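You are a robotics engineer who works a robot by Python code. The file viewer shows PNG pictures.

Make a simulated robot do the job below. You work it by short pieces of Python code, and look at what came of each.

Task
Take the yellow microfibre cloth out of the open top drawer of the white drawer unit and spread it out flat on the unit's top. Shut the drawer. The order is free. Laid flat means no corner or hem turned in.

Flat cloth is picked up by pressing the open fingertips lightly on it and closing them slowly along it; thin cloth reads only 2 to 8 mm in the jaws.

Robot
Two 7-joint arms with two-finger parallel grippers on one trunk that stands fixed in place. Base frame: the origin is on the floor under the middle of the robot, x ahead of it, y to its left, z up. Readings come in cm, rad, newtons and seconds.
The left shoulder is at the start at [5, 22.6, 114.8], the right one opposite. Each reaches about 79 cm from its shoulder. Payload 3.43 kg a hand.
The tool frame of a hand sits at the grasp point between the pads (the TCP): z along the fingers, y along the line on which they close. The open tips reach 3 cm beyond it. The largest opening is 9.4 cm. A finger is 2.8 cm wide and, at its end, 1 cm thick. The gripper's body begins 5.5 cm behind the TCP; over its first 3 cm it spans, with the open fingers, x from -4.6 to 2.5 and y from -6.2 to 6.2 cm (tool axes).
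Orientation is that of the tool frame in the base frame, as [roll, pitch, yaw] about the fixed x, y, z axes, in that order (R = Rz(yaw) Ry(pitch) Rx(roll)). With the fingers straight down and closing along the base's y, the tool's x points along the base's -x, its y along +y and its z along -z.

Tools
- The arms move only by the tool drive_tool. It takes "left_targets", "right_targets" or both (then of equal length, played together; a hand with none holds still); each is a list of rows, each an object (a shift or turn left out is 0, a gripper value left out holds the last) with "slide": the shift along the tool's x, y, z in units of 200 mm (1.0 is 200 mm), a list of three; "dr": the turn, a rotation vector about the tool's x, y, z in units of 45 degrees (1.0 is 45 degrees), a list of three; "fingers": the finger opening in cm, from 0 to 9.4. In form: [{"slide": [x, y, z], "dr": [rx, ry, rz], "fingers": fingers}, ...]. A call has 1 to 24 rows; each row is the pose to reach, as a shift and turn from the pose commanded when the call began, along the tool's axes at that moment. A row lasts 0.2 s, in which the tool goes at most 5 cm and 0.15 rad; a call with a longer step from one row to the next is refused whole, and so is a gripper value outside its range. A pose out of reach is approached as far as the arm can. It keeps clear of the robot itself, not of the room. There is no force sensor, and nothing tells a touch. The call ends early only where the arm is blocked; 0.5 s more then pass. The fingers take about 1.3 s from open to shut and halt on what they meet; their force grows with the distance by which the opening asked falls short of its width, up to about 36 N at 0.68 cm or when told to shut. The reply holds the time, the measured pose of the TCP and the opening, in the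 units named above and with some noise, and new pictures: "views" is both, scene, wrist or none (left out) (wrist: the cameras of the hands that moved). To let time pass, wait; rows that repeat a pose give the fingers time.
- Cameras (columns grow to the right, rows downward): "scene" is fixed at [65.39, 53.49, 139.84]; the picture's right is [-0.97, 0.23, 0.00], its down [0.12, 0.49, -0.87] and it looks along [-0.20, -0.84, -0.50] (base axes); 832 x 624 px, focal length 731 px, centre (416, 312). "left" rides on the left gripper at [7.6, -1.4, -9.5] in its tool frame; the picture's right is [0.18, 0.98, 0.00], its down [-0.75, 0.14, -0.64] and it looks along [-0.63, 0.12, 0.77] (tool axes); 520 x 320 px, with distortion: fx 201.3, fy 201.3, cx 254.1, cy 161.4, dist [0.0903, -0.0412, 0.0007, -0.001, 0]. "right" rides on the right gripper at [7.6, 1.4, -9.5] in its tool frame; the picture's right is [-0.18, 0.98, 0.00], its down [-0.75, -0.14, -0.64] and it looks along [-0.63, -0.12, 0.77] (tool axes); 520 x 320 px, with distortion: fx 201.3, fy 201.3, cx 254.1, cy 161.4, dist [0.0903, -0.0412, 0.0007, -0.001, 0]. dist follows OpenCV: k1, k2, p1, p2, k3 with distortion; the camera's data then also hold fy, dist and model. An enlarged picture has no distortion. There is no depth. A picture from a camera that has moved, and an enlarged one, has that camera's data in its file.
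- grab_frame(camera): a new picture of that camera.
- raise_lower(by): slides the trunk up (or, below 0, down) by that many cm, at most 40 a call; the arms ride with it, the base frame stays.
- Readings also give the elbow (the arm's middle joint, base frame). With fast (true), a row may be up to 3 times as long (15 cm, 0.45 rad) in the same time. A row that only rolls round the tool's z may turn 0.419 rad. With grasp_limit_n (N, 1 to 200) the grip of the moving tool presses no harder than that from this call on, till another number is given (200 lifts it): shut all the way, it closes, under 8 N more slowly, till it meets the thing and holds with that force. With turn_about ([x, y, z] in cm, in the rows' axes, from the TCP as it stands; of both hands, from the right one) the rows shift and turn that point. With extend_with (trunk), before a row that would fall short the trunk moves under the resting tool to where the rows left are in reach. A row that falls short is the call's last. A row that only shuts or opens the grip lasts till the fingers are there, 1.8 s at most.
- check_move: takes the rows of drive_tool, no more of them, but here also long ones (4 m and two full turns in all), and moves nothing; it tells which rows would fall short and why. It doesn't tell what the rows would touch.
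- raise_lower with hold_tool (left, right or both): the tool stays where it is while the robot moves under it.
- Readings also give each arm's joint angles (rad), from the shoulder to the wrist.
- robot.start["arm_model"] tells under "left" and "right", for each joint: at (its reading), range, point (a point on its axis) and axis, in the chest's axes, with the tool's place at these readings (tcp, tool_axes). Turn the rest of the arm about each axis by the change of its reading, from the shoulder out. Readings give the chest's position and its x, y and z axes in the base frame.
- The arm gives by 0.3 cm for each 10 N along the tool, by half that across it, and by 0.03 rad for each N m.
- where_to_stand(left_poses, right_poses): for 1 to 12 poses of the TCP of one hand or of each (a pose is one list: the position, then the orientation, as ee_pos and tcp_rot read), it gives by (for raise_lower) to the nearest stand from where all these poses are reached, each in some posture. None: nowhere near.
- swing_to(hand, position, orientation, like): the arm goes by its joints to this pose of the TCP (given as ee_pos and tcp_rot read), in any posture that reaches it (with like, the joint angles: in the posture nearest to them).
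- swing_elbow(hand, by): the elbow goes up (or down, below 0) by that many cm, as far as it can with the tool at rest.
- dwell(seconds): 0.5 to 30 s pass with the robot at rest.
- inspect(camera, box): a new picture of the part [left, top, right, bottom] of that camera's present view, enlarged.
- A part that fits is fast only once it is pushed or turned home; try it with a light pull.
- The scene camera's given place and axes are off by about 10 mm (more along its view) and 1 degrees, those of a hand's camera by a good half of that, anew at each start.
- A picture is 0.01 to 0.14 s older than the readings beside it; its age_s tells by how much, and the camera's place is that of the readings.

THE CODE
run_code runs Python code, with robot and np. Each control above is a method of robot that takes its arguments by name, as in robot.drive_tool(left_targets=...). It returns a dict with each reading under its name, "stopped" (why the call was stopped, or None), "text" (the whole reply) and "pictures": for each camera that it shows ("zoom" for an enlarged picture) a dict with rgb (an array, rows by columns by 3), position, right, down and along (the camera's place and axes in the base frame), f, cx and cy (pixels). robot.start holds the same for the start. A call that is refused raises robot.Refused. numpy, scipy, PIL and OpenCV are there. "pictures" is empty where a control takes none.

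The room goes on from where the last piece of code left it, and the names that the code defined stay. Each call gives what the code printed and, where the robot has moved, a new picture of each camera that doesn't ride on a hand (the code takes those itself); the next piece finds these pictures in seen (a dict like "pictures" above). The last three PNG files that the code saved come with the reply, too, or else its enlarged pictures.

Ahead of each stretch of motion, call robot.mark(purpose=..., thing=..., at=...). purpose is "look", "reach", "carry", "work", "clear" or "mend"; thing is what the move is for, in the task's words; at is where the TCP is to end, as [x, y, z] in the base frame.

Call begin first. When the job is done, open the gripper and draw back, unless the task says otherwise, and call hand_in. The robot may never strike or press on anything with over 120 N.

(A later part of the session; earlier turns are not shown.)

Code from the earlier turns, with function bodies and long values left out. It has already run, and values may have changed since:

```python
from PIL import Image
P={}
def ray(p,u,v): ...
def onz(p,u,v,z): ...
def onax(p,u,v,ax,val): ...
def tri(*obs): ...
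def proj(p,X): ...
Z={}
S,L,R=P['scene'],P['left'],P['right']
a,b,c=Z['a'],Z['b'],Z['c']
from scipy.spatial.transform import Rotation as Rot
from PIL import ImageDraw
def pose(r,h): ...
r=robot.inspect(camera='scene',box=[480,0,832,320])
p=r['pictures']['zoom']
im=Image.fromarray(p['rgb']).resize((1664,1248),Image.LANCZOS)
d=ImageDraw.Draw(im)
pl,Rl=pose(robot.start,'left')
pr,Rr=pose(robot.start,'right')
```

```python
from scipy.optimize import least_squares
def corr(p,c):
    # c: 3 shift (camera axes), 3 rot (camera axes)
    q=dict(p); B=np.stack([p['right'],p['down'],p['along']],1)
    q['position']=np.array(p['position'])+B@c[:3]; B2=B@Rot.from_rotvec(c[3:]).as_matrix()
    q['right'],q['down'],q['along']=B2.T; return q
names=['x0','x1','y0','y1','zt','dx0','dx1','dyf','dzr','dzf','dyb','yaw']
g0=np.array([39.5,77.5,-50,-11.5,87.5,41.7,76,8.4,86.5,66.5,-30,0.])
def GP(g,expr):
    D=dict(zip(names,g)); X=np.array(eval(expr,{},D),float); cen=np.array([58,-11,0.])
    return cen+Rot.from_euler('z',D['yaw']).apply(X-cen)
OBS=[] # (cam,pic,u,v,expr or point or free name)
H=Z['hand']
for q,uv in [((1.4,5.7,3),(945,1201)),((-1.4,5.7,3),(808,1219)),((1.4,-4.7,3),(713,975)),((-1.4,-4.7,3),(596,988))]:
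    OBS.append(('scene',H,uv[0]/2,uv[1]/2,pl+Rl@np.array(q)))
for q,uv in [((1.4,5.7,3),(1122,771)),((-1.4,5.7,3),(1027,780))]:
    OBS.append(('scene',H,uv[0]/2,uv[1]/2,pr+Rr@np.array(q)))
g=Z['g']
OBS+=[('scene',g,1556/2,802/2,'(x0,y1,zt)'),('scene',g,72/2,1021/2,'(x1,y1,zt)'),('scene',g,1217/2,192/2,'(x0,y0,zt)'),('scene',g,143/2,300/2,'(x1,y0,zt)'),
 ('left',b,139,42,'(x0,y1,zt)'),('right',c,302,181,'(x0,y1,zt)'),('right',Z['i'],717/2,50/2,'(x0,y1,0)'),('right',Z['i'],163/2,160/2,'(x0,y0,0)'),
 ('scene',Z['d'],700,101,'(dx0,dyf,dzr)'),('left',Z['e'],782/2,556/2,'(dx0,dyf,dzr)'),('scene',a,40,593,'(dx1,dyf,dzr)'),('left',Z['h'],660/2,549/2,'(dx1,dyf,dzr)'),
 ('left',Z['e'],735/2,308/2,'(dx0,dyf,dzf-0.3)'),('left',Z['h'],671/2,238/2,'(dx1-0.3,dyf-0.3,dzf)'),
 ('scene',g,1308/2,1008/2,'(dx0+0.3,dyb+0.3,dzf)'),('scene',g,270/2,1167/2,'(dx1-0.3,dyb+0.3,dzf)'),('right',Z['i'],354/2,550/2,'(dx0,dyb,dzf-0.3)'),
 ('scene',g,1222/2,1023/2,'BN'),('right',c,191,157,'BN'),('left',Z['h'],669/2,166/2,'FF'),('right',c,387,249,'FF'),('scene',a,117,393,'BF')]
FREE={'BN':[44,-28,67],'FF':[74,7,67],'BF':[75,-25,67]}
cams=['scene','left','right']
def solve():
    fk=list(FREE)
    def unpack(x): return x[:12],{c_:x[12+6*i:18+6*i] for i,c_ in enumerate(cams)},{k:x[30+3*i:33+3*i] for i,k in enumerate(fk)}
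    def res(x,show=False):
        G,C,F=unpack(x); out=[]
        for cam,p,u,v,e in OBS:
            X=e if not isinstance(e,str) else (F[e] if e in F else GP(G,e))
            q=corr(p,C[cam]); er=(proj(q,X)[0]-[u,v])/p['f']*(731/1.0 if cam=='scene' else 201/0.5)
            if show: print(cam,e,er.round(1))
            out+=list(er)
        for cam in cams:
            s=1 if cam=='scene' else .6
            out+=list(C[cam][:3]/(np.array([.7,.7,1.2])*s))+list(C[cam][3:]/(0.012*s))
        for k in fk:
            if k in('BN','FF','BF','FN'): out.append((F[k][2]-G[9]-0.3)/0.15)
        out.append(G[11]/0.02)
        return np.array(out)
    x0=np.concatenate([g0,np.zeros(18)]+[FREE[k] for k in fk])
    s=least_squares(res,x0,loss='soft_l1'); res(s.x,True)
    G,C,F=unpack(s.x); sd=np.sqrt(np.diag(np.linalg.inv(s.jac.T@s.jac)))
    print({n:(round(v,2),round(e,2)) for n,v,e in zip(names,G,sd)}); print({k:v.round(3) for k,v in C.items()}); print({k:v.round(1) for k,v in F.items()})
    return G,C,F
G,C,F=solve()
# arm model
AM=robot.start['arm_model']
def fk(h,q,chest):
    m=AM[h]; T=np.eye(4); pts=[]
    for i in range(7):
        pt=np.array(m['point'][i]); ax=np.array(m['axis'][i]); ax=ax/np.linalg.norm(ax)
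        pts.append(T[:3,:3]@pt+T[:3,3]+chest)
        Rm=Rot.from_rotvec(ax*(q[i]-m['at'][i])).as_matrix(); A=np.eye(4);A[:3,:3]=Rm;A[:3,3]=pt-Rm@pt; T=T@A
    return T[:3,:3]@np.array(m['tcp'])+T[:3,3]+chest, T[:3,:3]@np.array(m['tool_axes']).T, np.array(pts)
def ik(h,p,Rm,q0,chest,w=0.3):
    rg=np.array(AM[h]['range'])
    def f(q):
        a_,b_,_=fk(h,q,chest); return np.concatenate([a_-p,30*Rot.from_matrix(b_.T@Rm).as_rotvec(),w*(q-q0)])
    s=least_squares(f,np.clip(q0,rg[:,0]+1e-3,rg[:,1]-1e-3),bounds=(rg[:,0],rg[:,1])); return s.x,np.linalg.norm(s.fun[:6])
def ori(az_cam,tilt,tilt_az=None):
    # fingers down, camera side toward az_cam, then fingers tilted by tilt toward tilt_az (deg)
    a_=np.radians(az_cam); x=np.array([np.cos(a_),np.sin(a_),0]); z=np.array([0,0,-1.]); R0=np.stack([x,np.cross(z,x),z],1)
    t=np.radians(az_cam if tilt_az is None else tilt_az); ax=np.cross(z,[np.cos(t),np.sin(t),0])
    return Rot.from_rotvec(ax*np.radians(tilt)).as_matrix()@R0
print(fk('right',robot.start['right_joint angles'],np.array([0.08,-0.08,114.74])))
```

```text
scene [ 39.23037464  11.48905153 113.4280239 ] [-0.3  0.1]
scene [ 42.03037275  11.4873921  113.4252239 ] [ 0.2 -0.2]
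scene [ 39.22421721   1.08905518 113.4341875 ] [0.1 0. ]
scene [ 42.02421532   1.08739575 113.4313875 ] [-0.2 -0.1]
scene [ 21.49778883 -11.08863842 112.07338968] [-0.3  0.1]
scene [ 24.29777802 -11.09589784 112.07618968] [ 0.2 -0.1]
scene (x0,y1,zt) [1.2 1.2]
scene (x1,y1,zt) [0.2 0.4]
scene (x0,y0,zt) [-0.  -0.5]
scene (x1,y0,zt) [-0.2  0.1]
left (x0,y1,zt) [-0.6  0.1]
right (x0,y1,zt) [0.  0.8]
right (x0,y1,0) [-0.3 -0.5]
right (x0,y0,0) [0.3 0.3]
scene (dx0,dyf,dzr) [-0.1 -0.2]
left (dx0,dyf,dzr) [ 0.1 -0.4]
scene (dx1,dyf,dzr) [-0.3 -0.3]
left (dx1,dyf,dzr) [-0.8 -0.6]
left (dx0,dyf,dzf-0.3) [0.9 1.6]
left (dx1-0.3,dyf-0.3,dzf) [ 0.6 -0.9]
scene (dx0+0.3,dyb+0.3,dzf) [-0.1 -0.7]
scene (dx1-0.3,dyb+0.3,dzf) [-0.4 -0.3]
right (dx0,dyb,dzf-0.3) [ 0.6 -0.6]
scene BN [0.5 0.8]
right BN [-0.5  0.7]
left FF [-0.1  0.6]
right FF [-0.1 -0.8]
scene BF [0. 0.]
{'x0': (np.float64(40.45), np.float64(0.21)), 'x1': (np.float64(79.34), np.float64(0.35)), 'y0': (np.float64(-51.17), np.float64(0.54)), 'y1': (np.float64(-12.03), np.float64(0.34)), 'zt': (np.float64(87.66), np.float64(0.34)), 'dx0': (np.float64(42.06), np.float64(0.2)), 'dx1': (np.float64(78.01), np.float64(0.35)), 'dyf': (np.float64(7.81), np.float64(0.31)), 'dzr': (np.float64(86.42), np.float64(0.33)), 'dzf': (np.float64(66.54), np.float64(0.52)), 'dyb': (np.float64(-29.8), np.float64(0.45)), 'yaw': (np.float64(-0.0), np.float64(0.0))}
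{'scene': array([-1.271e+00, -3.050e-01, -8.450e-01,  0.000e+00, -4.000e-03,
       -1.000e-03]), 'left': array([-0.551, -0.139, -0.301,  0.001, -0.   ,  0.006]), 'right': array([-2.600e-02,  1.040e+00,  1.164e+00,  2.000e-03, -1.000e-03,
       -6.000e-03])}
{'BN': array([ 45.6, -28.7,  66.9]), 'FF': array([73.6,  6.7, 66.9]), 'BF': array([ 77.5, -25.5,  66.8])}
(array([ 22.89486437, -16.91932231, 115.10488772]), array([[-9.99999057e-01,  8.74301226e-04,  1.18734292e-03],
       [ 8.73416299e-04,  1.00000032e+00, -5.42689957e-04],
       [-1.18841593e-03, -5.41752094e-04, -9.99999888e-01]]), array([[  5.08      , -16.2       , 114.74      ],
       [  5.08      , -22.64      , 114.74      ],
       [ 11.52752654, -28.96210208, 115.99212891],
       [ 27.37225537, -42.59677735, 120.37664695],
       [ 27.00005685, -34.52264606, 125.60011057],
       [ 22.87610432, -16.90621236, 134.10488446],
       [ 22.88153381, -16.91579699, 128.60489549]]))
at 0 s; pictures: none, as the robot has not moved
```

```python
np.set_printoptions(precision=2,suppress=True,linewidth=150)
def boxes(G,dy=0):
    D=dict(zip(names,G)); x0,x1,y0,y1,zt,dx0,dx1,dyf,dzr,dzf,dyb=[D[k] for k in names[:11]]
    dyf+=dy;dyb+=dy
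    return {'top':([x0,y0,zt-1.3],[x1,y1,zt]),'near':([dx0,dyb,dzf],[dx0+.4,dyf,dzr]),'far':([dx1-.4,dyb,dzf],[dx1,dyf,dzr]),
     'front':([dx0,dyf-.4,dzf],[dx1,dyf,dzr]),'wallY':([-50,-80,0],[100,y0-.5,250]),'wallX':([x1+1,-80,0],[100,100,250]),'post':([x0,y0,0],[x0+1.4,y1,zt])}
def spheres(h,p,Rm,w,pts=None):
    sp=[]
    for s in(-1,1):
        for x in(-1.1,1.1):
            sp+=[('tip',(x,s*(w/2+.7),2.7),.3),('fing',(x,s*(w/2+1.2),-1),.3),('fing',(x,s*(w/2+1.2),-5),.4)]
        for x in(-2.1,2.1):
            for z in(-5.9,-9.6): sp.append(('body',(x,s*3.9,z),.4))
        for z in(-6.9,-9.6): sp.append(('box',(-4.2,s*1.2,z),.4))
    for z in(-12,-14.5): sp.append(('ring',(0,0,z),4.0))
    sp.append(('wrist',(0,0,-19),3.7)); sp.append(('cam',(8.2,1.4 if h=='right' else -1.4,-10.3),2.4))
    out=[(n,p+Rm@np.array(q),r_) for n,q,r_ in sp]
    if pts is not None:
        for t in np.linspace(0,1,12): out.append(('fore',pts[5]*(1-t)+pts[3]*t,4.2))
        out.append(('elbow',pts[3],5))
    return out
def clear(sp,B):
    res={}
    for n,c_,r_ in sp:
        for k,(lo,hi) in B.items():
            d=np.linalg.norm(np.maximum(0,np.maximum(np.array(lo)-c_,c_-np.array(hi))))-r_
            if d<res.get((n,k),99): res[(n,k)]=d
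    return [(k,round(float(v),1)) for k,v in sorted(res.items(),key=lambda t:t[1])[:5]]
B=boxes(G); chest=np.array([0.08,-0.08,114.74])
q0=np.array([1.3,.6,-.9,.8,-.5,1.0,1.2])
for az,lean,tip in [(-45,15,(47,-0.5)),(-30,15,(46.5,-0.3)),(-30,20,(46,-0.3)),(-35,18,(46.3,-0.5))]:
    Rm=ori(az,-lean)
    for zt_ in (66.9,72,76,80):
        p=np.array([*tip,zt_])-3*Rm[:,2]
        q,e=ik('right',p,Rm,q0,chest); pts=fk('right',q,chest)[2]
        print(az,lean,zt_,q,round(e,2),pts[3],clear(spheres('right',p,Rm,6.0,pts),B)[:4])
Lc=corr(Z['e'],C['left']); print('FN',onz(Lc,535/2,248/2,66.9),onz(Lc,390/2,238/2,66.9),onz(corr(b,C['left']),288,150,66.9),onz(corr(b,C['left']),290,100,66.9),onz(corr(b,C['left']),230,55,66.9))
```

```text
-45 15 66.9 [ 1.17  0.07 -1.85  0.85 -1.4   1.08  1.51] 0.01 [ 32.85 -22.93 102.25] [(('fore', 'top'), 0.8), (('tip', 'near'), 0.9), (('fing', 'near'), 1.2), (('body', 'near'), 1.6)]
-45 15 72 [ 1.27  0.15 -1.83  1.04 -1.4   1.13  1.62] 0.01 [ 33.87 -25.29 105.19] [(('tip', 'near'), 0.9), (('fing', 'near'), 1.2), (('body', 'near'), 1.6), (('cam', 'top'), 2.0)]
-45 15 76 [ 1.34  0.19 -1.81  1.15 -1.39  1.18  1.68] 0.01 [ 34.36 -26.6  107.39] [(('cam', 'top'), 0.1), (('tip', 'near'), 0.9), (('fing', 'near'), 1.2), (('body', 'near'), 1.6)]
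-45 15 80 [ 1.41  0.23 -1.78  1.23 -1.37  1.24  1.73] 0.01 [ 34.67 -27.59 109.53] [(('tip', 'near'), 0.9), (('fing', 'near'), 1.2), (('cam', 'top'), 1.6), (('body', 'near'), 3.0)]
-30 15 66.9 [ 1.16  0.01 -1.86  0.77 -1.39  1.15  1.24] 0.0 [ 32.76 -21.14 102.14] [(('tip', 'near'), 1.0), (('fing', 'near'), 1.6), (('fore', 'top'), 1.7), (('box', 'near'), 1.7)]
-30 15 72 [ 1.27  0.1  -1.84  0.98 -1.39  1.2   1.36] 0.0 [ 33.96 -23.67 105.15] [(('tip', 'near'), 1.0), (('fing', 'near'), 1.6), (('box', 'near'), 1.7), (('body', 'near'), 1.9)]
-30 15 76 [ 1.34  0.14 -1.81  1.09 -1.38  1.25  1.42] 0.01 [ 34.53 -25.05 107.38] [(('tip', 'near'), 1.0), (('fing', 'near'), 1.6), (('box', 'near'), 1.8), (('body', 'near'), 1.9)]
-30 15 80 [ 1.41  0.18 -1.78  1.17 -1.35  1.31  1.47] 0.01 [ 34.88 -26.07 109.54] [(('tip', 'near'), 1.0), (('fing', 'near'), 1.6), (('body', 'near'), 3.2), (('cam', 'top'), 3.3)]
-30 20 66.9 [ 1.13 -0.01 -1.82  0.68 -1.32  1.21  1.14] 0.01 [ 32.4  -20.52 101.46] [(('tip', 'near'), 0.6), (('fore', 'top'), 0.9), (('fing', 'near'), 1.4), (('box', 'near'), 2.1)]
-30 20 72 [ 1.24  0.09 -1.8   0.9  -1.32  1.25  1.27] 0.0 [ 33.73 -23.46 104.46] [(('tip', 'near'), 0.6), (('fing', 'near'), 1.4), (('box', 'near'), 2.1), (('body', 'near'), 2.1)]
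-30 20 76 [ 1.32  0.14 -1.78  1.03 -1.3   1.29  1.34] 0.0 [ 34.34 -24.99 106.67] [(('tip', 'near'), 0.6), (('fing', 'near'), 1.4), (('cam', 'top'), 2.0), (('box', 'near'), 2.1)]
-30 20 80 [ 1.39  0.18 -1.76  1.11 -1.28  1.34  1.4 ] 0.0 [ 34.74 -26.11 108.81] [(('tip', 'near'), 0.6), (('fing', 'near'), 1.4), (('cam', 'top'), 2.4), (('body', 'near'), 3.3)]
-35 18 66.9 [ 1.15  0.04 -1.83  0.76 -1.35  1.15  1.27] 0.0 [ 32.63 -21.8  101.8 ] [(('tip', 'near'), 0.6), (('fore', 'top'), 0.7), (('fing', 'near'), 1.3), (('body', 'near'), 1.8)]
-35 18 72 [ 1.25  0.12 -1.82  0.97 -1.35  1.2   1.39] 0.0 [ 33.79 -24.42 104.77] [(('tip', 'near'), 0.6), (('fing', 'near'), 1.3), (('body', 'near'), 1.8), (('box', 'near'), 2.0)]
-35 18 76 [ 1.33  0.17 -1.79  1.08 -1.34  1.25  1.46] 0.01 [ 34.35 -25.84 106.98] [(('tip', 'near'), 0.6), (('cam', 'top'), 1.2), (('fing', 'near'), 1.3), (('body', 'near'), 1.8)]
-35 18 80 [ 1.4   0.2  -1.76  1.17 -1.32  1.3   1.51] 0.01 [ 34.7  -26.9  109.11] [(('tip', 'near'), 0.6), (('fing', 'near'), 1.3), (('cam', 'top'), 1.9), (('body', 'near'), 3.1)]
FN [41.48  3.   66.9 ] [41.88 -0.2  66.9 ] [57.07  3.75 66.9 ] [48.57  2.94 66.9 ] [43.83 -7.   66.9 ]
at 0 s; pictures: none, as the robot has not moved
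```

```python
CMD={'left':(pl.copy(),ori(180,0)),'right':(pr.copy(),ori(180,0))}
LAST=robot.start
def rows(h,poses):
    p0,R0=CMD[h]; out=[]
    for ps in poses:
        p,Rm=ps[0],ps[1]
        row={'slide':[float(v) for v in R0.T@(np.array(p)-p0)/20],'dr':[float(v) for v in Rot.from_matrix(R0.T@Rm).as_rotvec()/(np.pi/4)]}
        if len(ps)>2 and ps[2] is not None: row['fingers']=float(ps[2])
        out.append(row)
    return out
def steps(h,poses):
    pp=[CMD[h]]+list(poses)
    return round(max(np.linalg.norm(np.array(a_[0])-b_[0]) for a_,b_ in zip(pp,pp[1:])),2),round(max(Rot.from_matrix(a_[1].T@b_[1]).magnitude() for a_,b_ in zip(pp,pp[1:])),3)
def report(r):
    print('t',r['time_s'],'stopped',r['stopped'],'chest',r['chest position'])
    for h in('left','right'):
        p,Rm=pose(r,h); print(h,p,'err',p-CMD[h][0],'roterr',Rot.from_matrix(Rm@CMD[h][1].T).as_rotvec().round(3).tolist(),'w',r[h+'_gripper_width'],'elbow',r[h+'_elbow'],'q',r[h+'_joint angles'])
def go(left=None,right=None,**kw):
    global LAST
    a_={}
    if left: a_['left_targets']=rows('left',left)
    if right: a_['right_targets']=rows('right',right)
    r=robot.drive_tool(**a_,**kw); LAST=r
    if left: CMD['left']=(np.array(left[-1][0],float),left[-1][1])
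    if right: CMD['right']=(np.array(right[-1][0],float),right[-1][1])
    if r['stopped']: print(r['text'])
    report(r); return r
def chk(left=None,right=None):
    a_={}
    if left: a_['left_targets']=rows('left',left)
    if right: a_['right_targets']=rows('right',right)
    print(robot.check_move(**a_)['text'])
def ss(t): t=np.clip(t,0,1); return t*t*(3-2*t)
def ease(t,k=.2):
    t=np.clip(t,0,1); v=1/(1-k)
    return v*t*t/(2*k) if t<k else (1-v*(1-t)**2/(2*k) if t>1-k else v*(t-k/2))
def bez(pts,t):
    pts=[np.array(p,float) for p in pts]
    while len(pts)>1: pts=[a_*(1-t)+b_*t for a_,b_ in zip(pts,pts[1:])]
    return pts[0]
def slerp(A,B_,t): return Rot.from_rotvec(t*Rot.from_matrix(B_@A.T).as_rotvec()).as_matrix()@A
N=24; Lp=[];Rp=[]
for i in range(1,N+1):
    t=i/N
    s=ease(t); sl=ease(min(1,t*1.2))
    Lp.append((bez([pl,(42,20,116),(42,25,109)],sl),ori(180+120*sl,60*sl**1.5,-60),9.4))
    Rp.append((bez([pr,(33,-13,113),(47.7,-1.5,112),(47.7,-1.2,95)],s),ori(180-215*s,0),9.4-2.9*s))
print(steps('left',Lp),steps('right',Rp)); chk(Lp,Rp)
for h,PP in(('left',Lp),('right',Rp)):
    q=np.array(robot.start[h+'_joint angles'])
    for i,ps in enumerate(PP):
        q,e=ik(h,ps[0],ps[1],q,chest)
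        if i%4==3: print(h,i,ps[0],q,round(e,2),fk(h,q,chest)[2][3])
```

```text
(np.float64(1.61), 0.159) (np.float64(2.1), 0.195)
right hand would fall short: row 19, 20, 21, 22, 23, 24 (row 19: joint 7 at its end (1 is at the shoulder); short by 0.8 cm and 1.937 rad; another posture of the arm reaches the last pose; with extend_with the robot looks for a place from which the rows are in reach)
left 3 [ 40.95   9.2  116.22] [ 2.13  0.53 -1.62  1.68 -1.07  1.7  -1.69] 0.0 [ 28.21  36.04 129.16]
left 7 [ 41.46  15.15 115.18] [ 2.15  0.82 -1.66  1.85 -1.1   1.54 -1.29] 0.0 [ 23.83  43.24 126.75]
left 11 [ 41.81  19.95 113.33] [ 2.11  1.13 -1.69  1.99 -1.13  1.3  -0.94] 0.0 [ 17.9   49.07 122.17]
left 15 [ 41.98  23.61 110.65] [ 2.01  1.43 -1.75  2.08 -1.04  0.97 -0.72] 0.0 [ 10.94  52.26 117.09]
left 19 [ 42.  25. 109.] [ 1.93  1.54 -1.8   2.09 -0.88  0.79 -0.73] 0.0 [  7.81  52.79 115.27]
left 23 [ 42.  25. 109.] [ 1.93  1.54 -1.8   2.09 -0.88  0.79 -0.73] 0.0 [  7.81  52.79 115.27]
right 3 [ 25.61 -15.65 114.54] [ 1.78  0.75 -0.99  2.28 -0.94  1.98 -1.1 ] 0.0 [ 27.71 -42.11 120.72]
right 7 [ 32.43 -11.98 113.1 ] [ 1.82  0.65 -1.22  2.06 -1.13  1.9  -0.52] 0.0 [ 29.5  -39.42 121.75]
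right 11 [ 39.09  -7.69 110.63] [ 1.83  0.49 -1.39  1.81 -1.26  1.8   0.11] 0.0 [ 31.73 -35.27 122.31]
right 15 [ 44.43  -3.85 106.21] [ 1.8   0.34 -1.53  1.58 -1.35  1.69  0.77] 0.0 [ 33.59 -30.99 121.42]
right 19 [47.38 -1.52 99.08] [ 1.7   0.25 -1.65  1.45 -1.44  1.55  1.48] 0.0 [ 34.78 -28.15 118.56]
right 23 [47.7 -1.2 95. ] [ 1.64  0.23 -1.7   1.43 -1.48  1.47  1.8 ] 0.0 [ 35.04 -27.67 116.7 ]
at 0 s; pictures: scene
```

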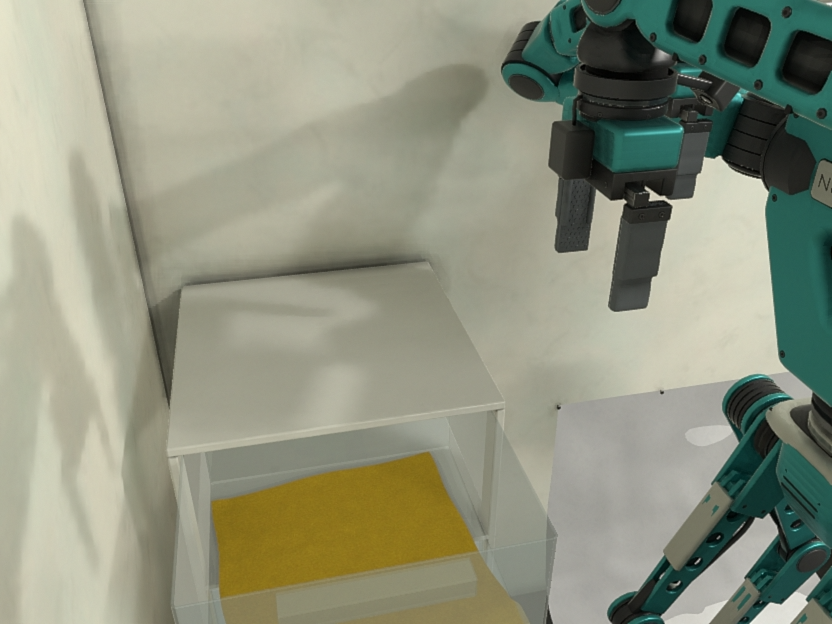

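```python
def rows(h,poses):
    p0,R0=CMD[h]; out=[]; prev=np.zeros(3)
    for ps in poses:
        p,Rm=ps[0],ps[1]
        v=Rot.from_matrix(R0.T@Rm).as_rotvec(); n=np.linalg.norm(v)
        if n>1e-6:
            alt=v*(1-2*np.pi/n)
            if np.linalg.norm(alt-prev)<np.linalg.norm(v-prev): v=alt
        prev=v
        row={'slide':[float(x) for x in R0.T@(np.array(p)-p0)/20],'dr':[float(x) for x in v/(np.pi/4)]}
        if len(ps)>2 and ps[2] is not None: row['fingers']=float(ps[2])
        out.append(row)
    return out
chk(Lp,Rp)
```

```text
every row is in reach
at 0 s; pictures: scene
```

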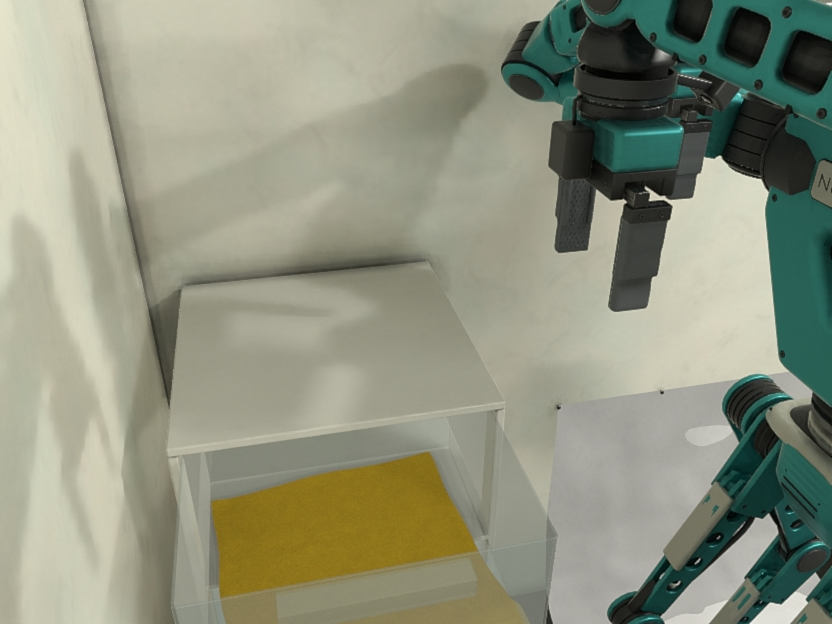

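```python
def show(p,name,k=2):
    im=Image.fromarray(p['rgb']); im.resize((im.width*k,im.height*k),Image.LANCZOS).save(name+'.png')
robot.mark(purpose='reach',thing='yellow microfibre cloth',at=[47.7,-1.2,69.7])
r=go(Lp,Rp,fast=True,views='wrist')
P1=r['pictures']
show(P1['left'],'l1'); show(P1['right'],'r1')
```

```text
t 5.5 stopped None chest [-0.02, 0.01, 114.87]
left [ 41.9   25.06 109.07] err [-0.1   0.06  0.07] roterr [0.003, 0.0, 0.003] w 9.42 elbow [7.96, 52.69, 115.22] q [1.868, 1.545, -1.74, 2.093, -0.887, 0.791, -0.726]
right [47.59 -1.16 95.11] err [-0.11  0.04  0.11] roterr [0.002, 0.001, -0.003] w 6.54 elbow [34.33, -26.48, 121.73] q [1.824, 0.188, -1.95, 1.431, -1.264, 1.29, 1.765]
at 5 s; pictures: scene, l1.png, r1.png
```

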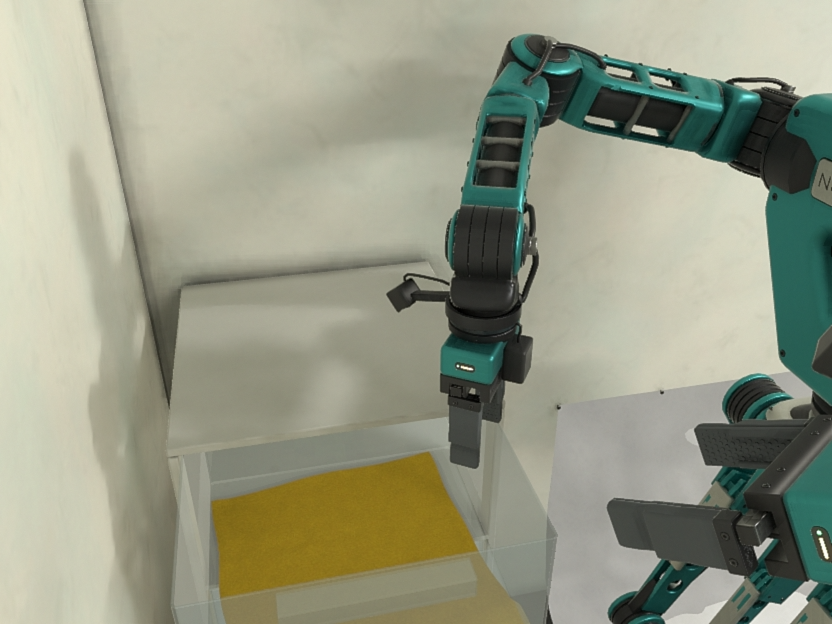

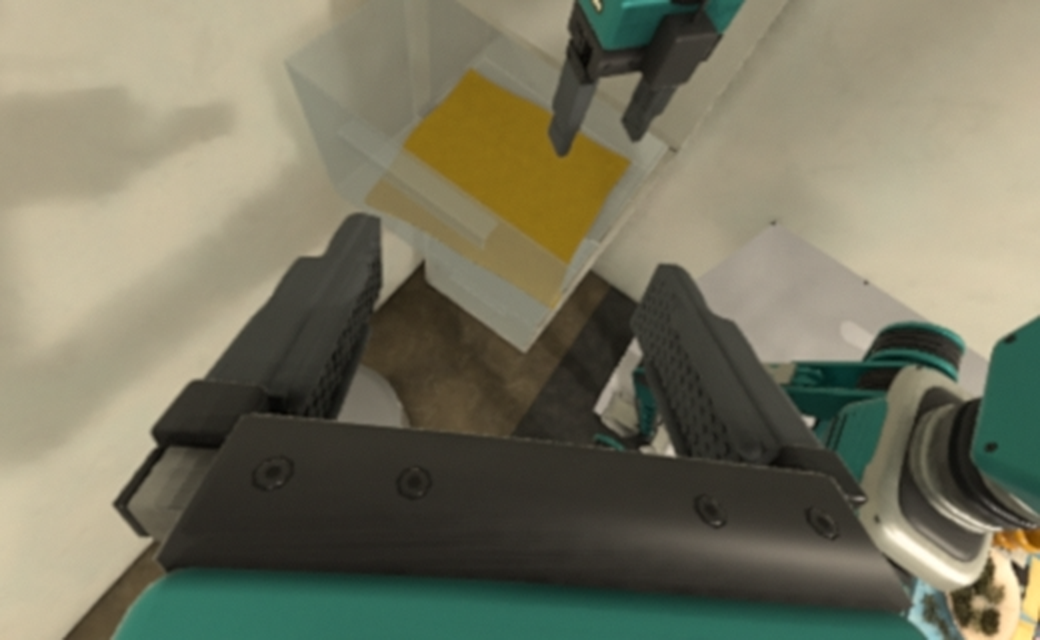

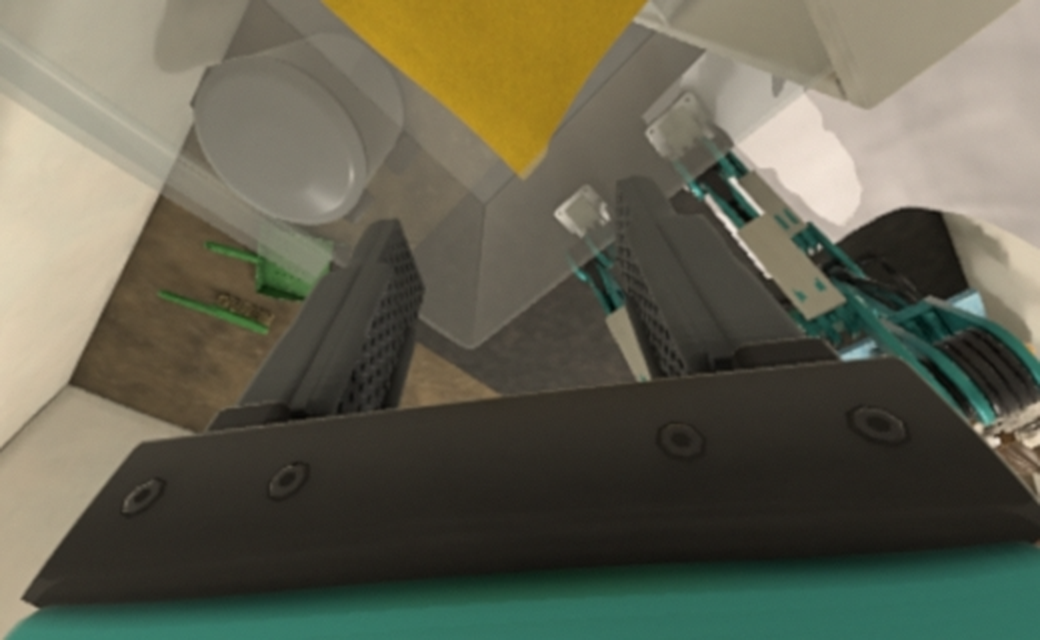

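```python
for n,cc,bb in [('j','right',[180,40,360,190]),('k','left',[130,0,360,180]),('m','scene',[370,180,590,480])]:
    r=robot.inspect(camera=cc,box=bb); p=r['pictures']['zoom']; Z[n]=p
    show(p,n,3 if cc!='scene' else 2)
```

```text
at 5 s; pictures: j.png, k.png, m.png
```

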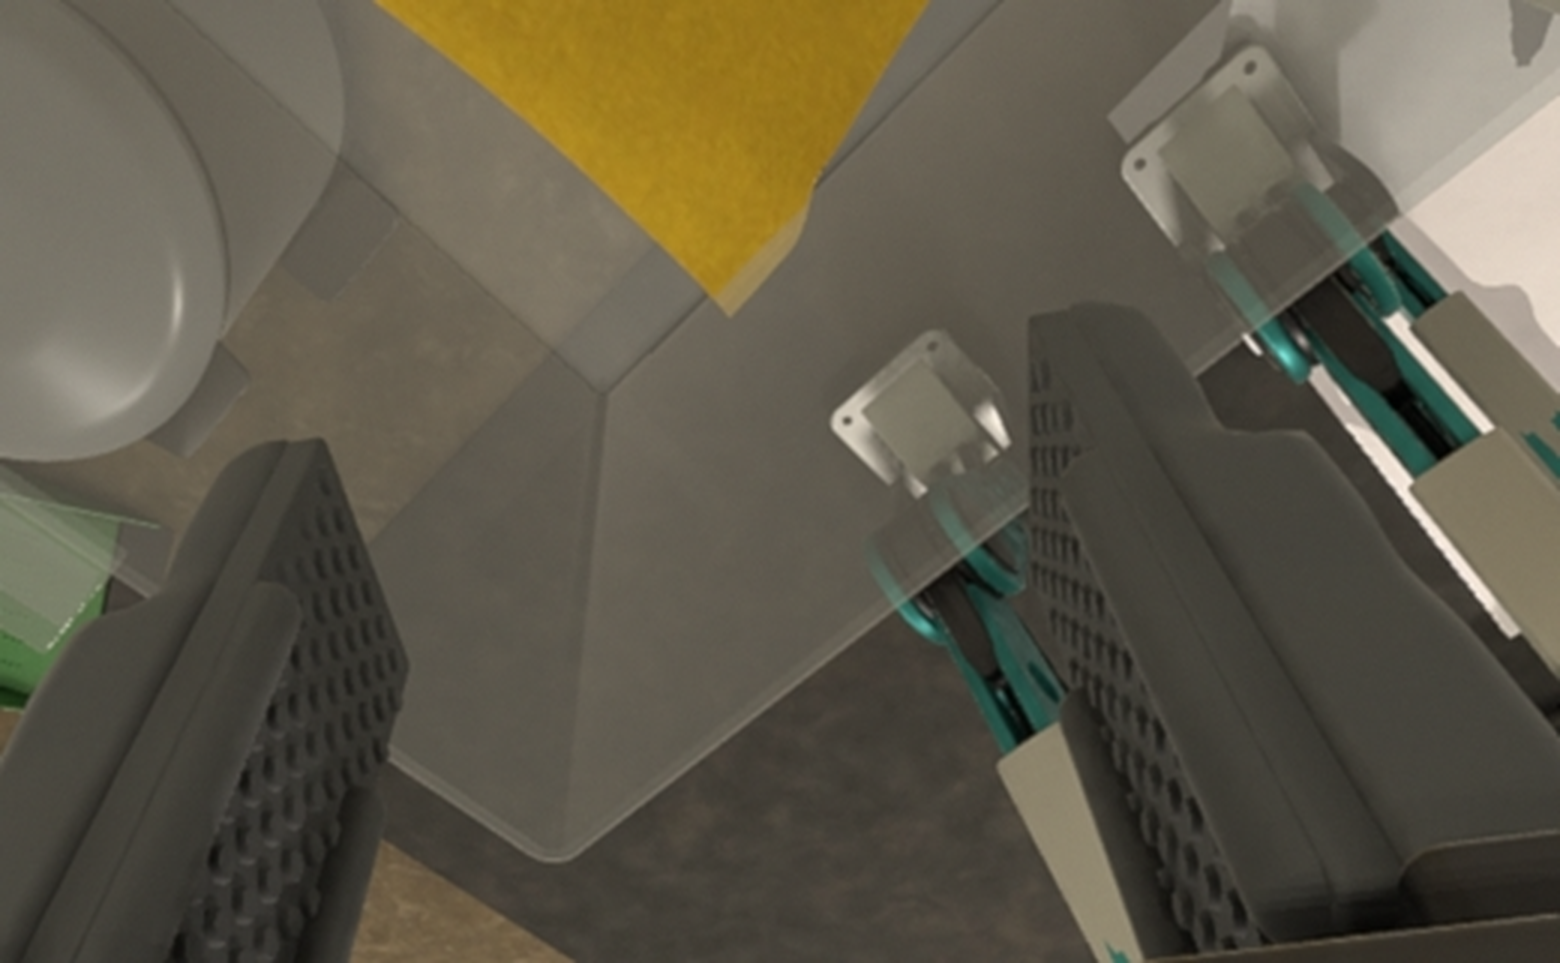

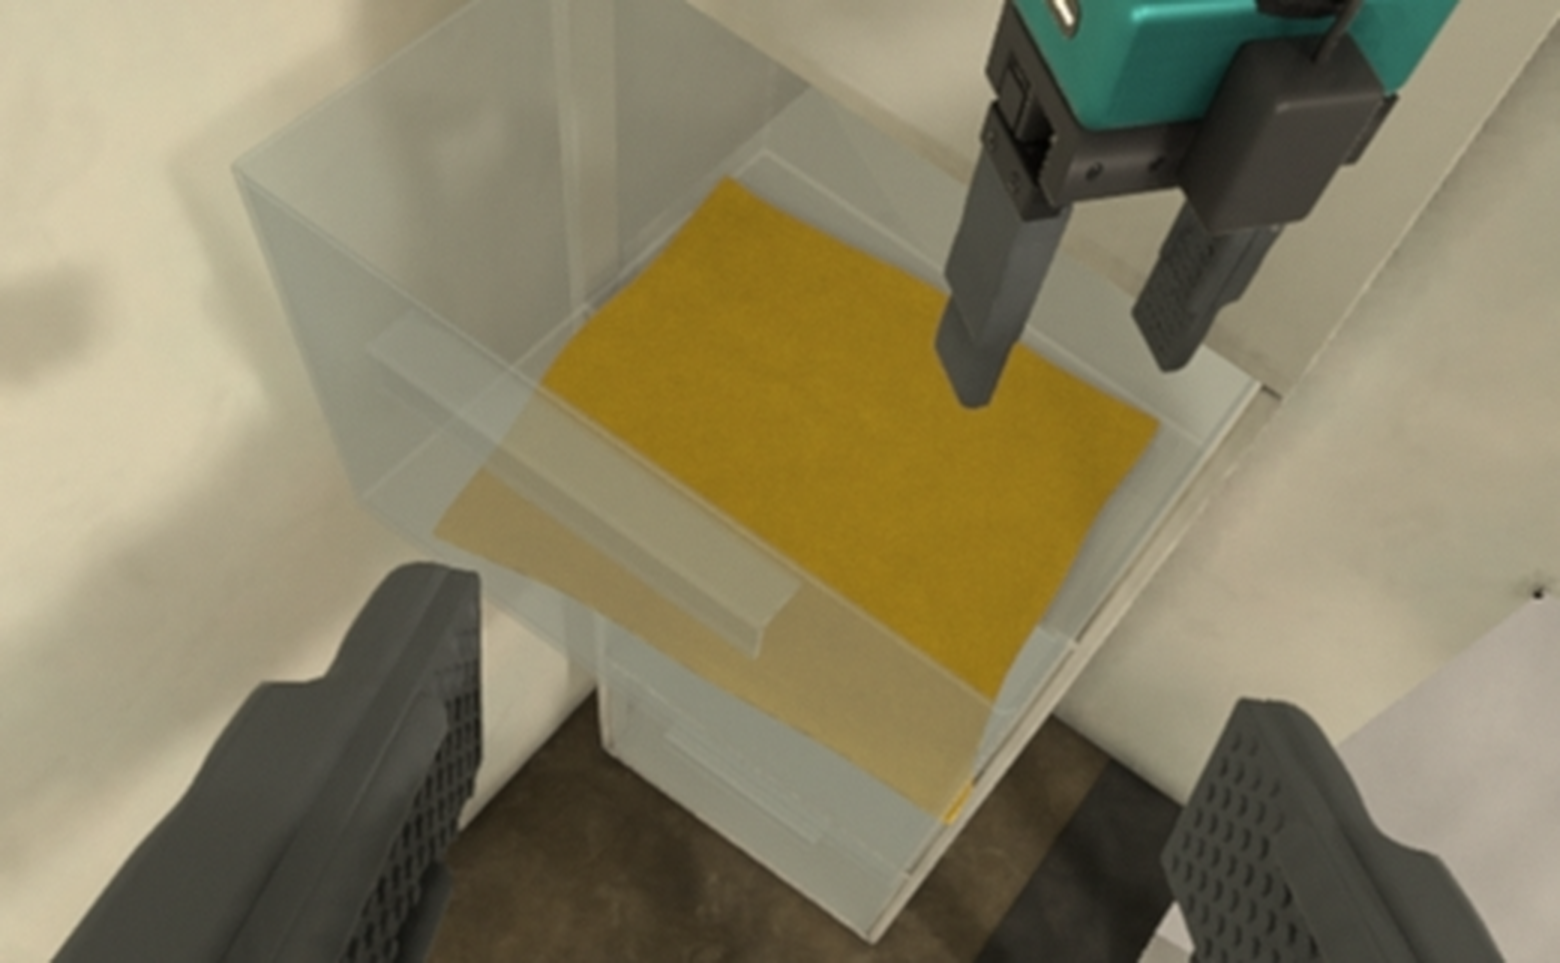

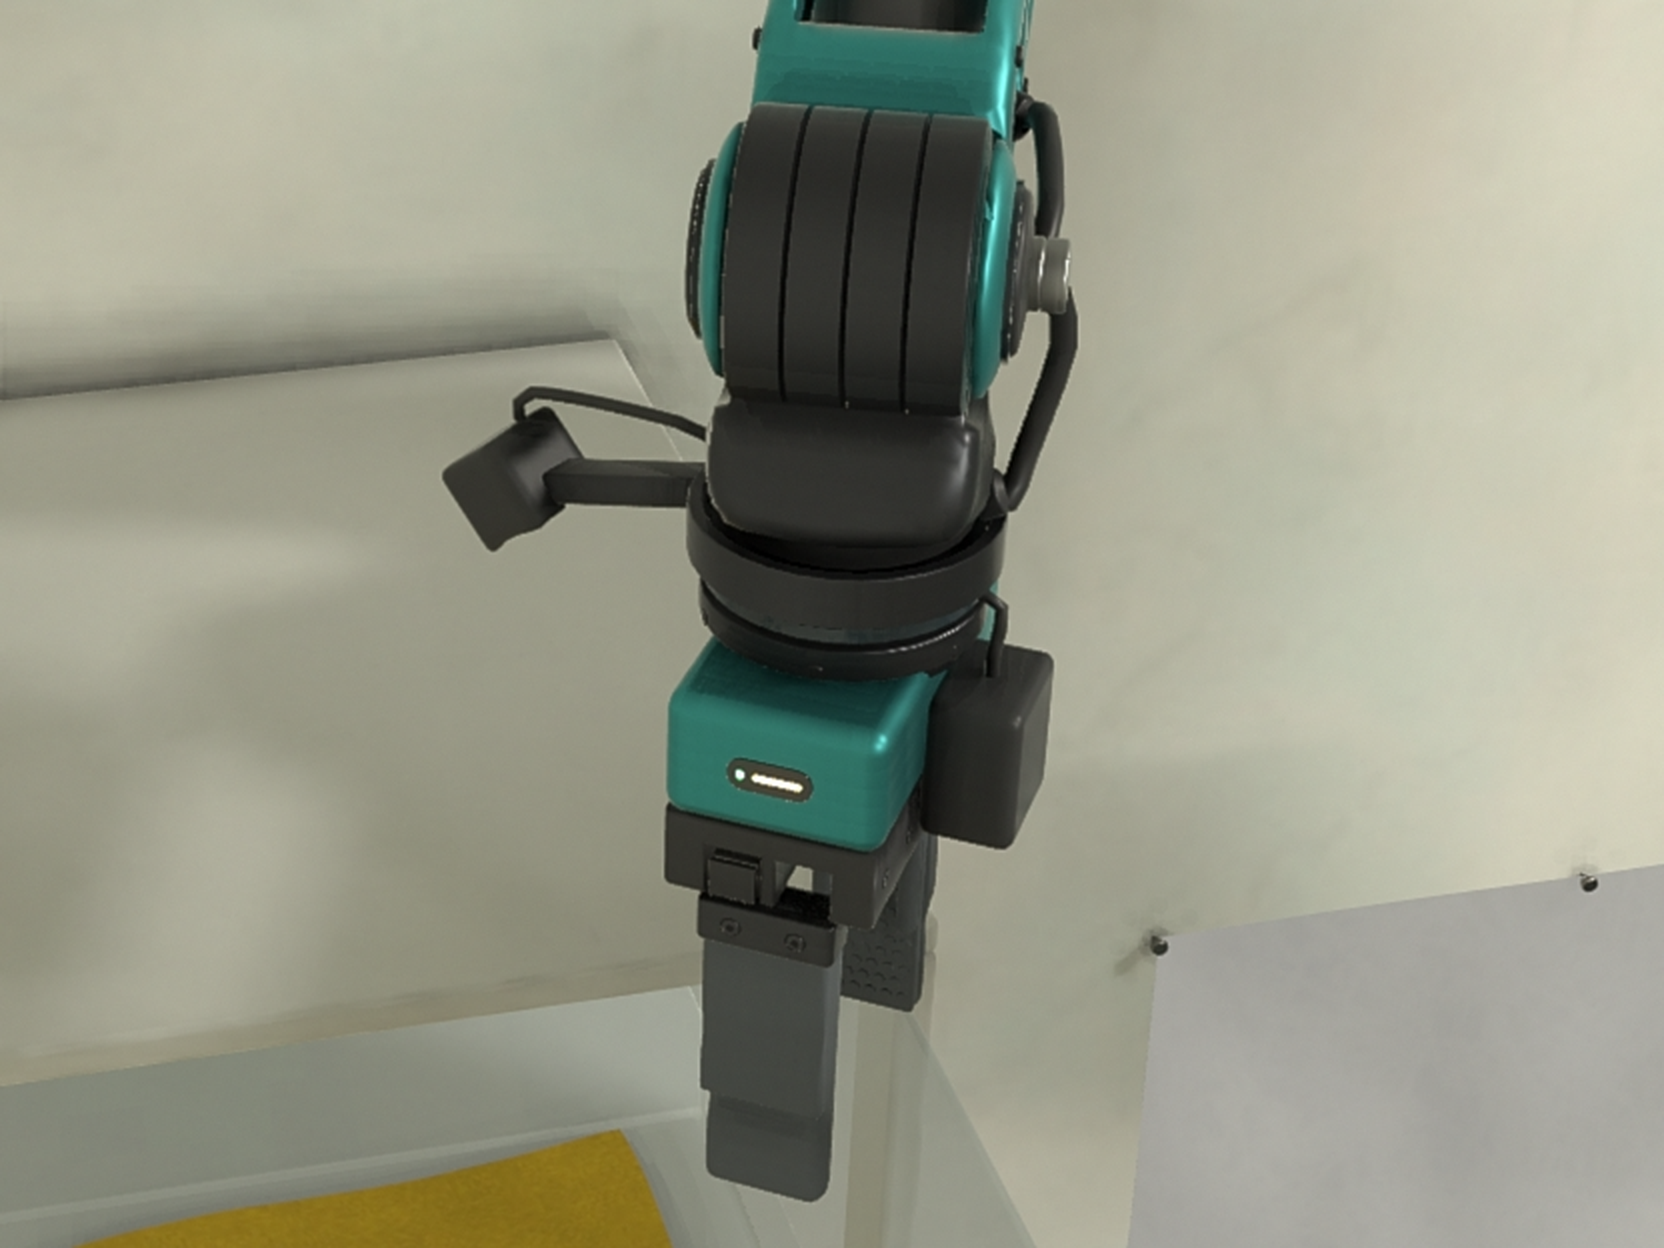

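```python
j,k,m=Z['j'],Z['k'],Z['m']
pr1,Rr1=pose(LAST,'right')
FREE['FN']=[41.5,3,66.8]
OBS+=[('right',j,605/3,393/3,'(dx0+0.3,dyf-0.3,dzf)'),('right',j,556/3,868/3,'(dx0,dyf,dzr)'),('right',j,730/3,317/3,'FN'),('left',Z['e'],535/2,248/2,'FN'),('left',k,948/3,824/3,'FN'),
('left',k,728/3,176/3,'BF'),('left',k,1160/3,425/3,'BN'),('left',k,432/3,534/3,'FF'),('left',k,231/3,166/3,'(dx1,dyf,dzr)'),('left',k,765/3,151/3,'(dx1-0.3,dyb+0.3,dzf)'),('left',k,362/3,498/3,'(dx1-0.3,dyf-0.3,dzf)'),
('left',k,872/3,944/3,'(x0,y1,0)'),('left',k,603/3,750/3,'(x1,y1,0)'),('right',P1['right'],872/2,108/2,'(x0,y1,zt)'),
('scene',m,706/2,1177/2,pr1+Rr1@np.array((1.4,-4.27,3))),('scene',m,826/2,1205/2,pr1+Rr1@np.array((-1.4,-4.27,3))),
('right',j,322/3,438/3,pr1+Rr1@np.array((1.4,-3.27,3))),('right',j,1030/3,316/3,pr1+Rr1@np.array((1.4,3.27,3)))]
print(Rr1)
G,C,F=solve()
```

```text
[[ 0.82 -0.58 -0.  ]
 [-0.58 -0.82  0.  ]
 [-0.   -0.   -1.  ]]
scene [ 39.23  11.49 113.43] [-0.2  0.3]
scene [ 42.03  11.49 113.43] [ 0.3 -0.1]
scene [ 39.22   1.09 113.43] [ 0.  -0.1]
scene [ 42.02   1.09 113.43] [-0.3 -0.3]
scene [ 21.5  -11.09 112.07] [-0.3 -0. ]
scene [ 24.3  -11.1  112.08] [ 0.1 -0.2]
scene (x0,y1,zt) [0.7 2.3]
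scene (x1,y1,zt) [0.3 0.9]
scene (x0,y0,zt) [-0.2  0.1]
scene (x1,y0,zt) [-0.1  0.3]
left (x0,y1,zt) [-1.4  0.2]
right (x0,y1,zt) [1.  3.2]
right (x0,y1,0) [-0.5 -0.4]
right (x0,y0,0) [-0.3 -0.1]
scene (dx0,dyf,dzr) [0.4 0.3]
left (dx0,dyf,dzr) [ 0.1 -1.2]
scene (dx1,dyf,dzr) [-0.1 -0.3]
left (dx1,dyf,dzr) [-1.2 -0.1]
left (dx0,dyf,dzf-0.3) [0.4 1.1]
left (dx1-0.3,dyf-0.3,dzf) [-0.  -0.5]
scene (dx0+0.3,dyb+0.3,dzf) [ 0.1 -0.8]
scene (dx1-0.3,dyb+0.3,dzf) [-0.6 -0.7]
right (dx0,dyb,dzf-0.3) [0.6 0.1]
scene BN [0.9 0.7]
right BN [-0.6  1.5]
left FF [ 0.1 -0. ]
right FF [ 0.6 -0.3]
scene BF [-0.4 -0.5]
right (dx0+0.3,dyf-0.3,dzf) [-0.4 -0.9]
right (dx0,dyf,dzr) [-0.2  0.5]
right FN [ 0.1 -1.1]
left FN [ 1.  -0.1]
left FN [0.4 0.5]
left BF [-0.   1.2]
left BN [-0.   0.1]
left FF [ 0.2 -0.8]
left (dx1,dyf,dzr) [0.2 0.3]
left (dx1-0.3,dyb+0.3,dzf) [-1.  0.]
left (dx1-0.3,dyf-0.3,dzf) [ 0.4 -0. ]
left (x0,y1,0) [ 0.2 -0.1]
left (x1,y1,0) [-0. -1.]
right (x0,y1,zt) [0.1 0.1]
scene [51.19  1.53 92.11] [ 0.2 -0.6]
scene [48.9   3.14 92.12] [-1.2  0.1]
right [50.61  0.71 92.11] [ 0.7 -0.3]
right [46.85 -4.63 92.11] [-0.9  0.1]
{'x0': (np.float64(40.45), np.float64(0.07)), 'x1': (np.float64(79.21), np.float64(0.13)), 'y0': (np.float64(-51.0), np.float64(0.3)), 'y1': (np.float64(-11.95), np.float64(0.08)), 'zt': (np.float64(87.52), np.float64(0.12)), 'dx0': (np.float64(41.94), np.float64(0.06)), 'dx1': (np.float64(77.85), np.float64(0.11)), 'dyf': (np.float64(7.87), np.float64(0.06)), 'dzr': (np.float64(86.42), np.float64(0.09)), 'dzf': (np.float64(66.6), np.float64(0.14)), 'dyb': (np.float64(-29.65), np.float64(0.18)), 'yaw': (np.float64(-0.0), np.float64(0.0))}
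{'scene': array([-1.33, -0.35, -0.72, -0.  , -0.  , -0.  ]), 'left': array([-0.56, -0.22, -0.13,  0.  ,  0.  ,  0.01]), 'right': array([-0.13,  0.57,  1.49,  0.  ,  0.  , -0.01])}
{'BN': array([ 45.4, -28.5,  66.9]), 'FF': array([73.3,  6.9, 66.8]), 'BF': array([ 77.4, -25.4,  66.9]), 'FN': array([41.4,  3.3, 67. ])}
at 5 s; pictures: none, as the robot has not moved
```

```python
Rg=ori(-35,0); p0=CMD['right'][0]; p1=np.array([47.8,-1.2,70.4])
Rp=[(p0+(p1-p0)*ss(i/12),Rg,6.5) for i in range(1,13)]
r=go(right=Rp,views='wrist'); P2=r['pictures']; show(P2['right'],'r2')
p=robot.inspect(camera='left',box=[200,30,350,170])['pictures']['zoom']; show(p,'l2',2)
```

```text
t 8.1 stopped None chest [-0.0, -0.0, 114.7]
left [ 41.9   25.07 109.06] err [-0.1   0.07  0.06] roterr [0.003, 0.0, 0.003] w 9.42 elbow [7.64, 52.8, 115.21] q [1.871, 1.545, -1.737, 2.093, -0.887, 0.796, -0.721]
right [47.65 -1.22 70.39] err [-0.15 -0.02 -0.01] roterr [0.0, 0.003, -0.001] w 6.54 elbow [34.28, -20.96, 106.38] q [1.333, 0.007, -2.159, 1.026, -1.468, 0.949, 1.669]
at 8 s; pictures: scene, r2.png, l2.png
```

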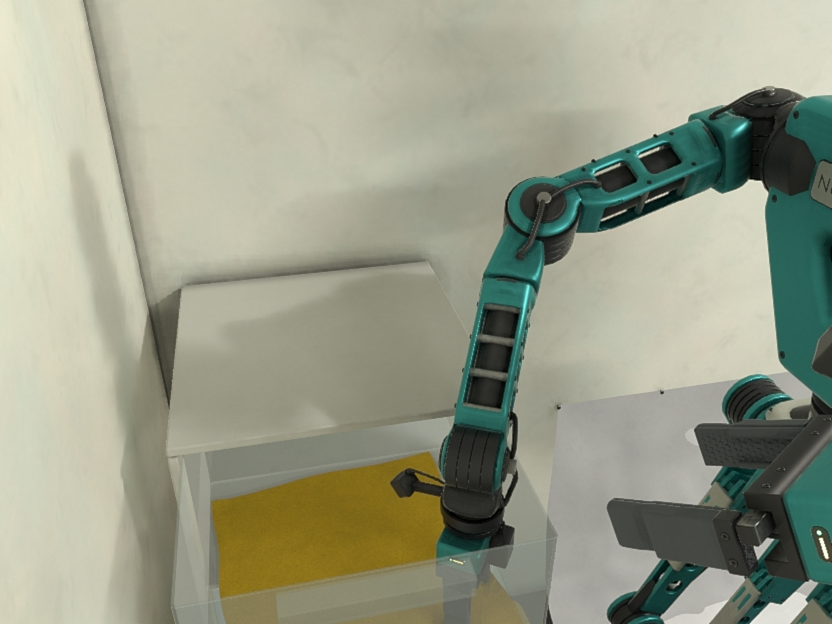

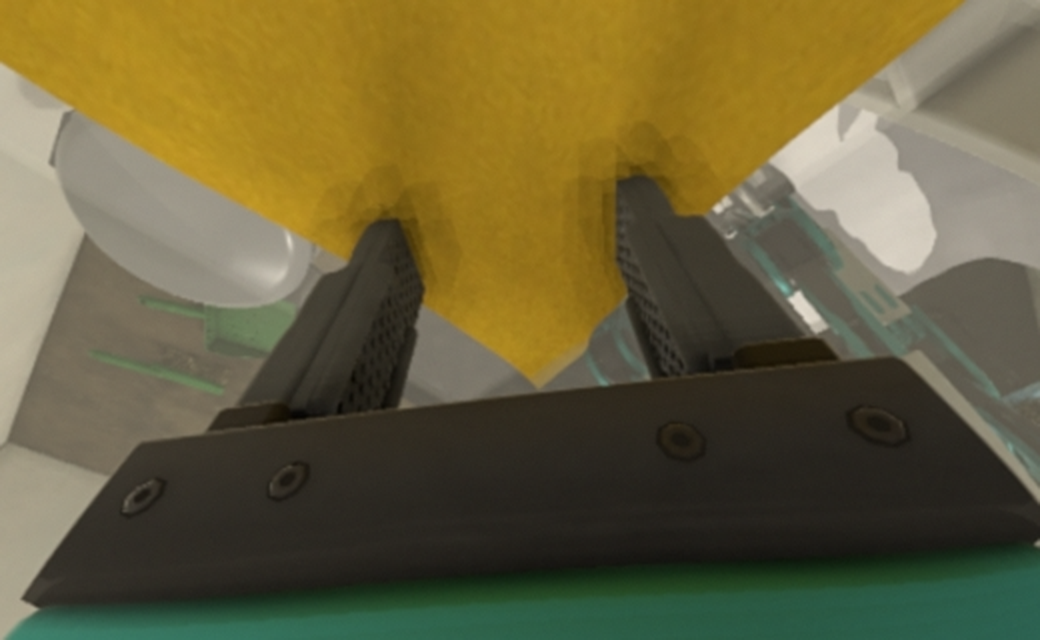

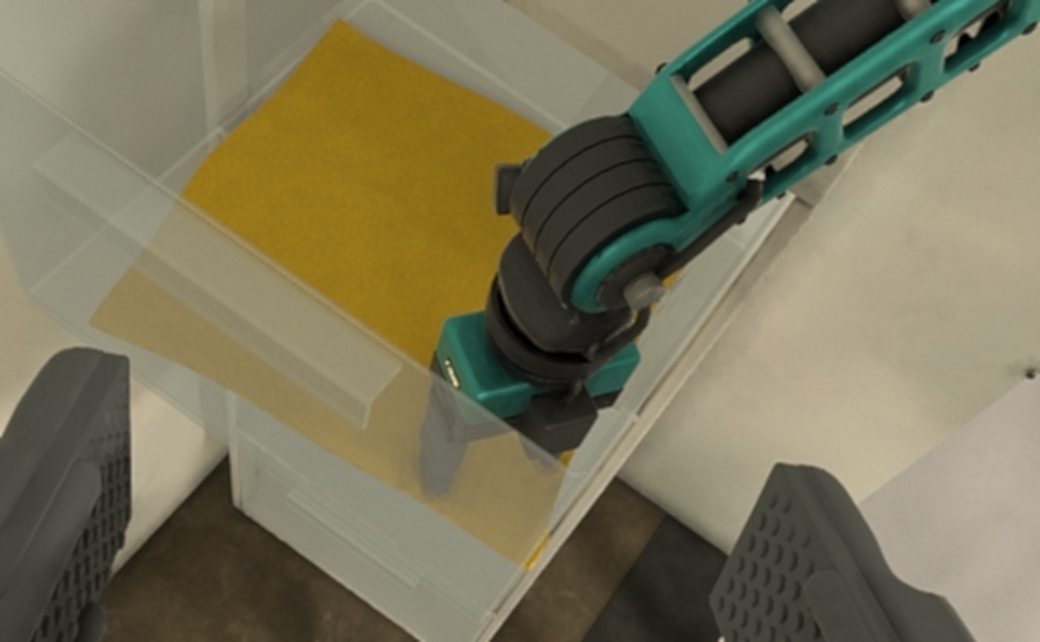

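```python
p0=CMD['right'][0]; p1=np.array([47.8,-1.2,69.55])
r=go(right=[(p0+(p1-p0)*t,Rg) for t in(.4,.75,1)],views='wrist'); show(r['pictures']['right'],'r3')
```

```text
t 9.0 stopped None chest [-0.05, -0.0, 114.72]
left [ 41.85  25.06 109.1 ] err [-0.15  0.06  0.1 ] roterr [0.004, 0.0, 0.004] w 9.42 elbow [7.64, 52.8, 115.21] q [1.871, 1.545, -1.738, 2.093, -0.887, 0.796, -0.721]
right [47.84 -1.22 69.92] err [ 0.04 -0.02  0.37] roterr [0.002, 0.001, -0.001] w 6.54 elbow [34.23, -21.12, 106.11] q [1.316, 0.0, -2.159, 0.998, -1.47, 0.942, 1.655]
at 9 s; pictures: scene, r3.png
```

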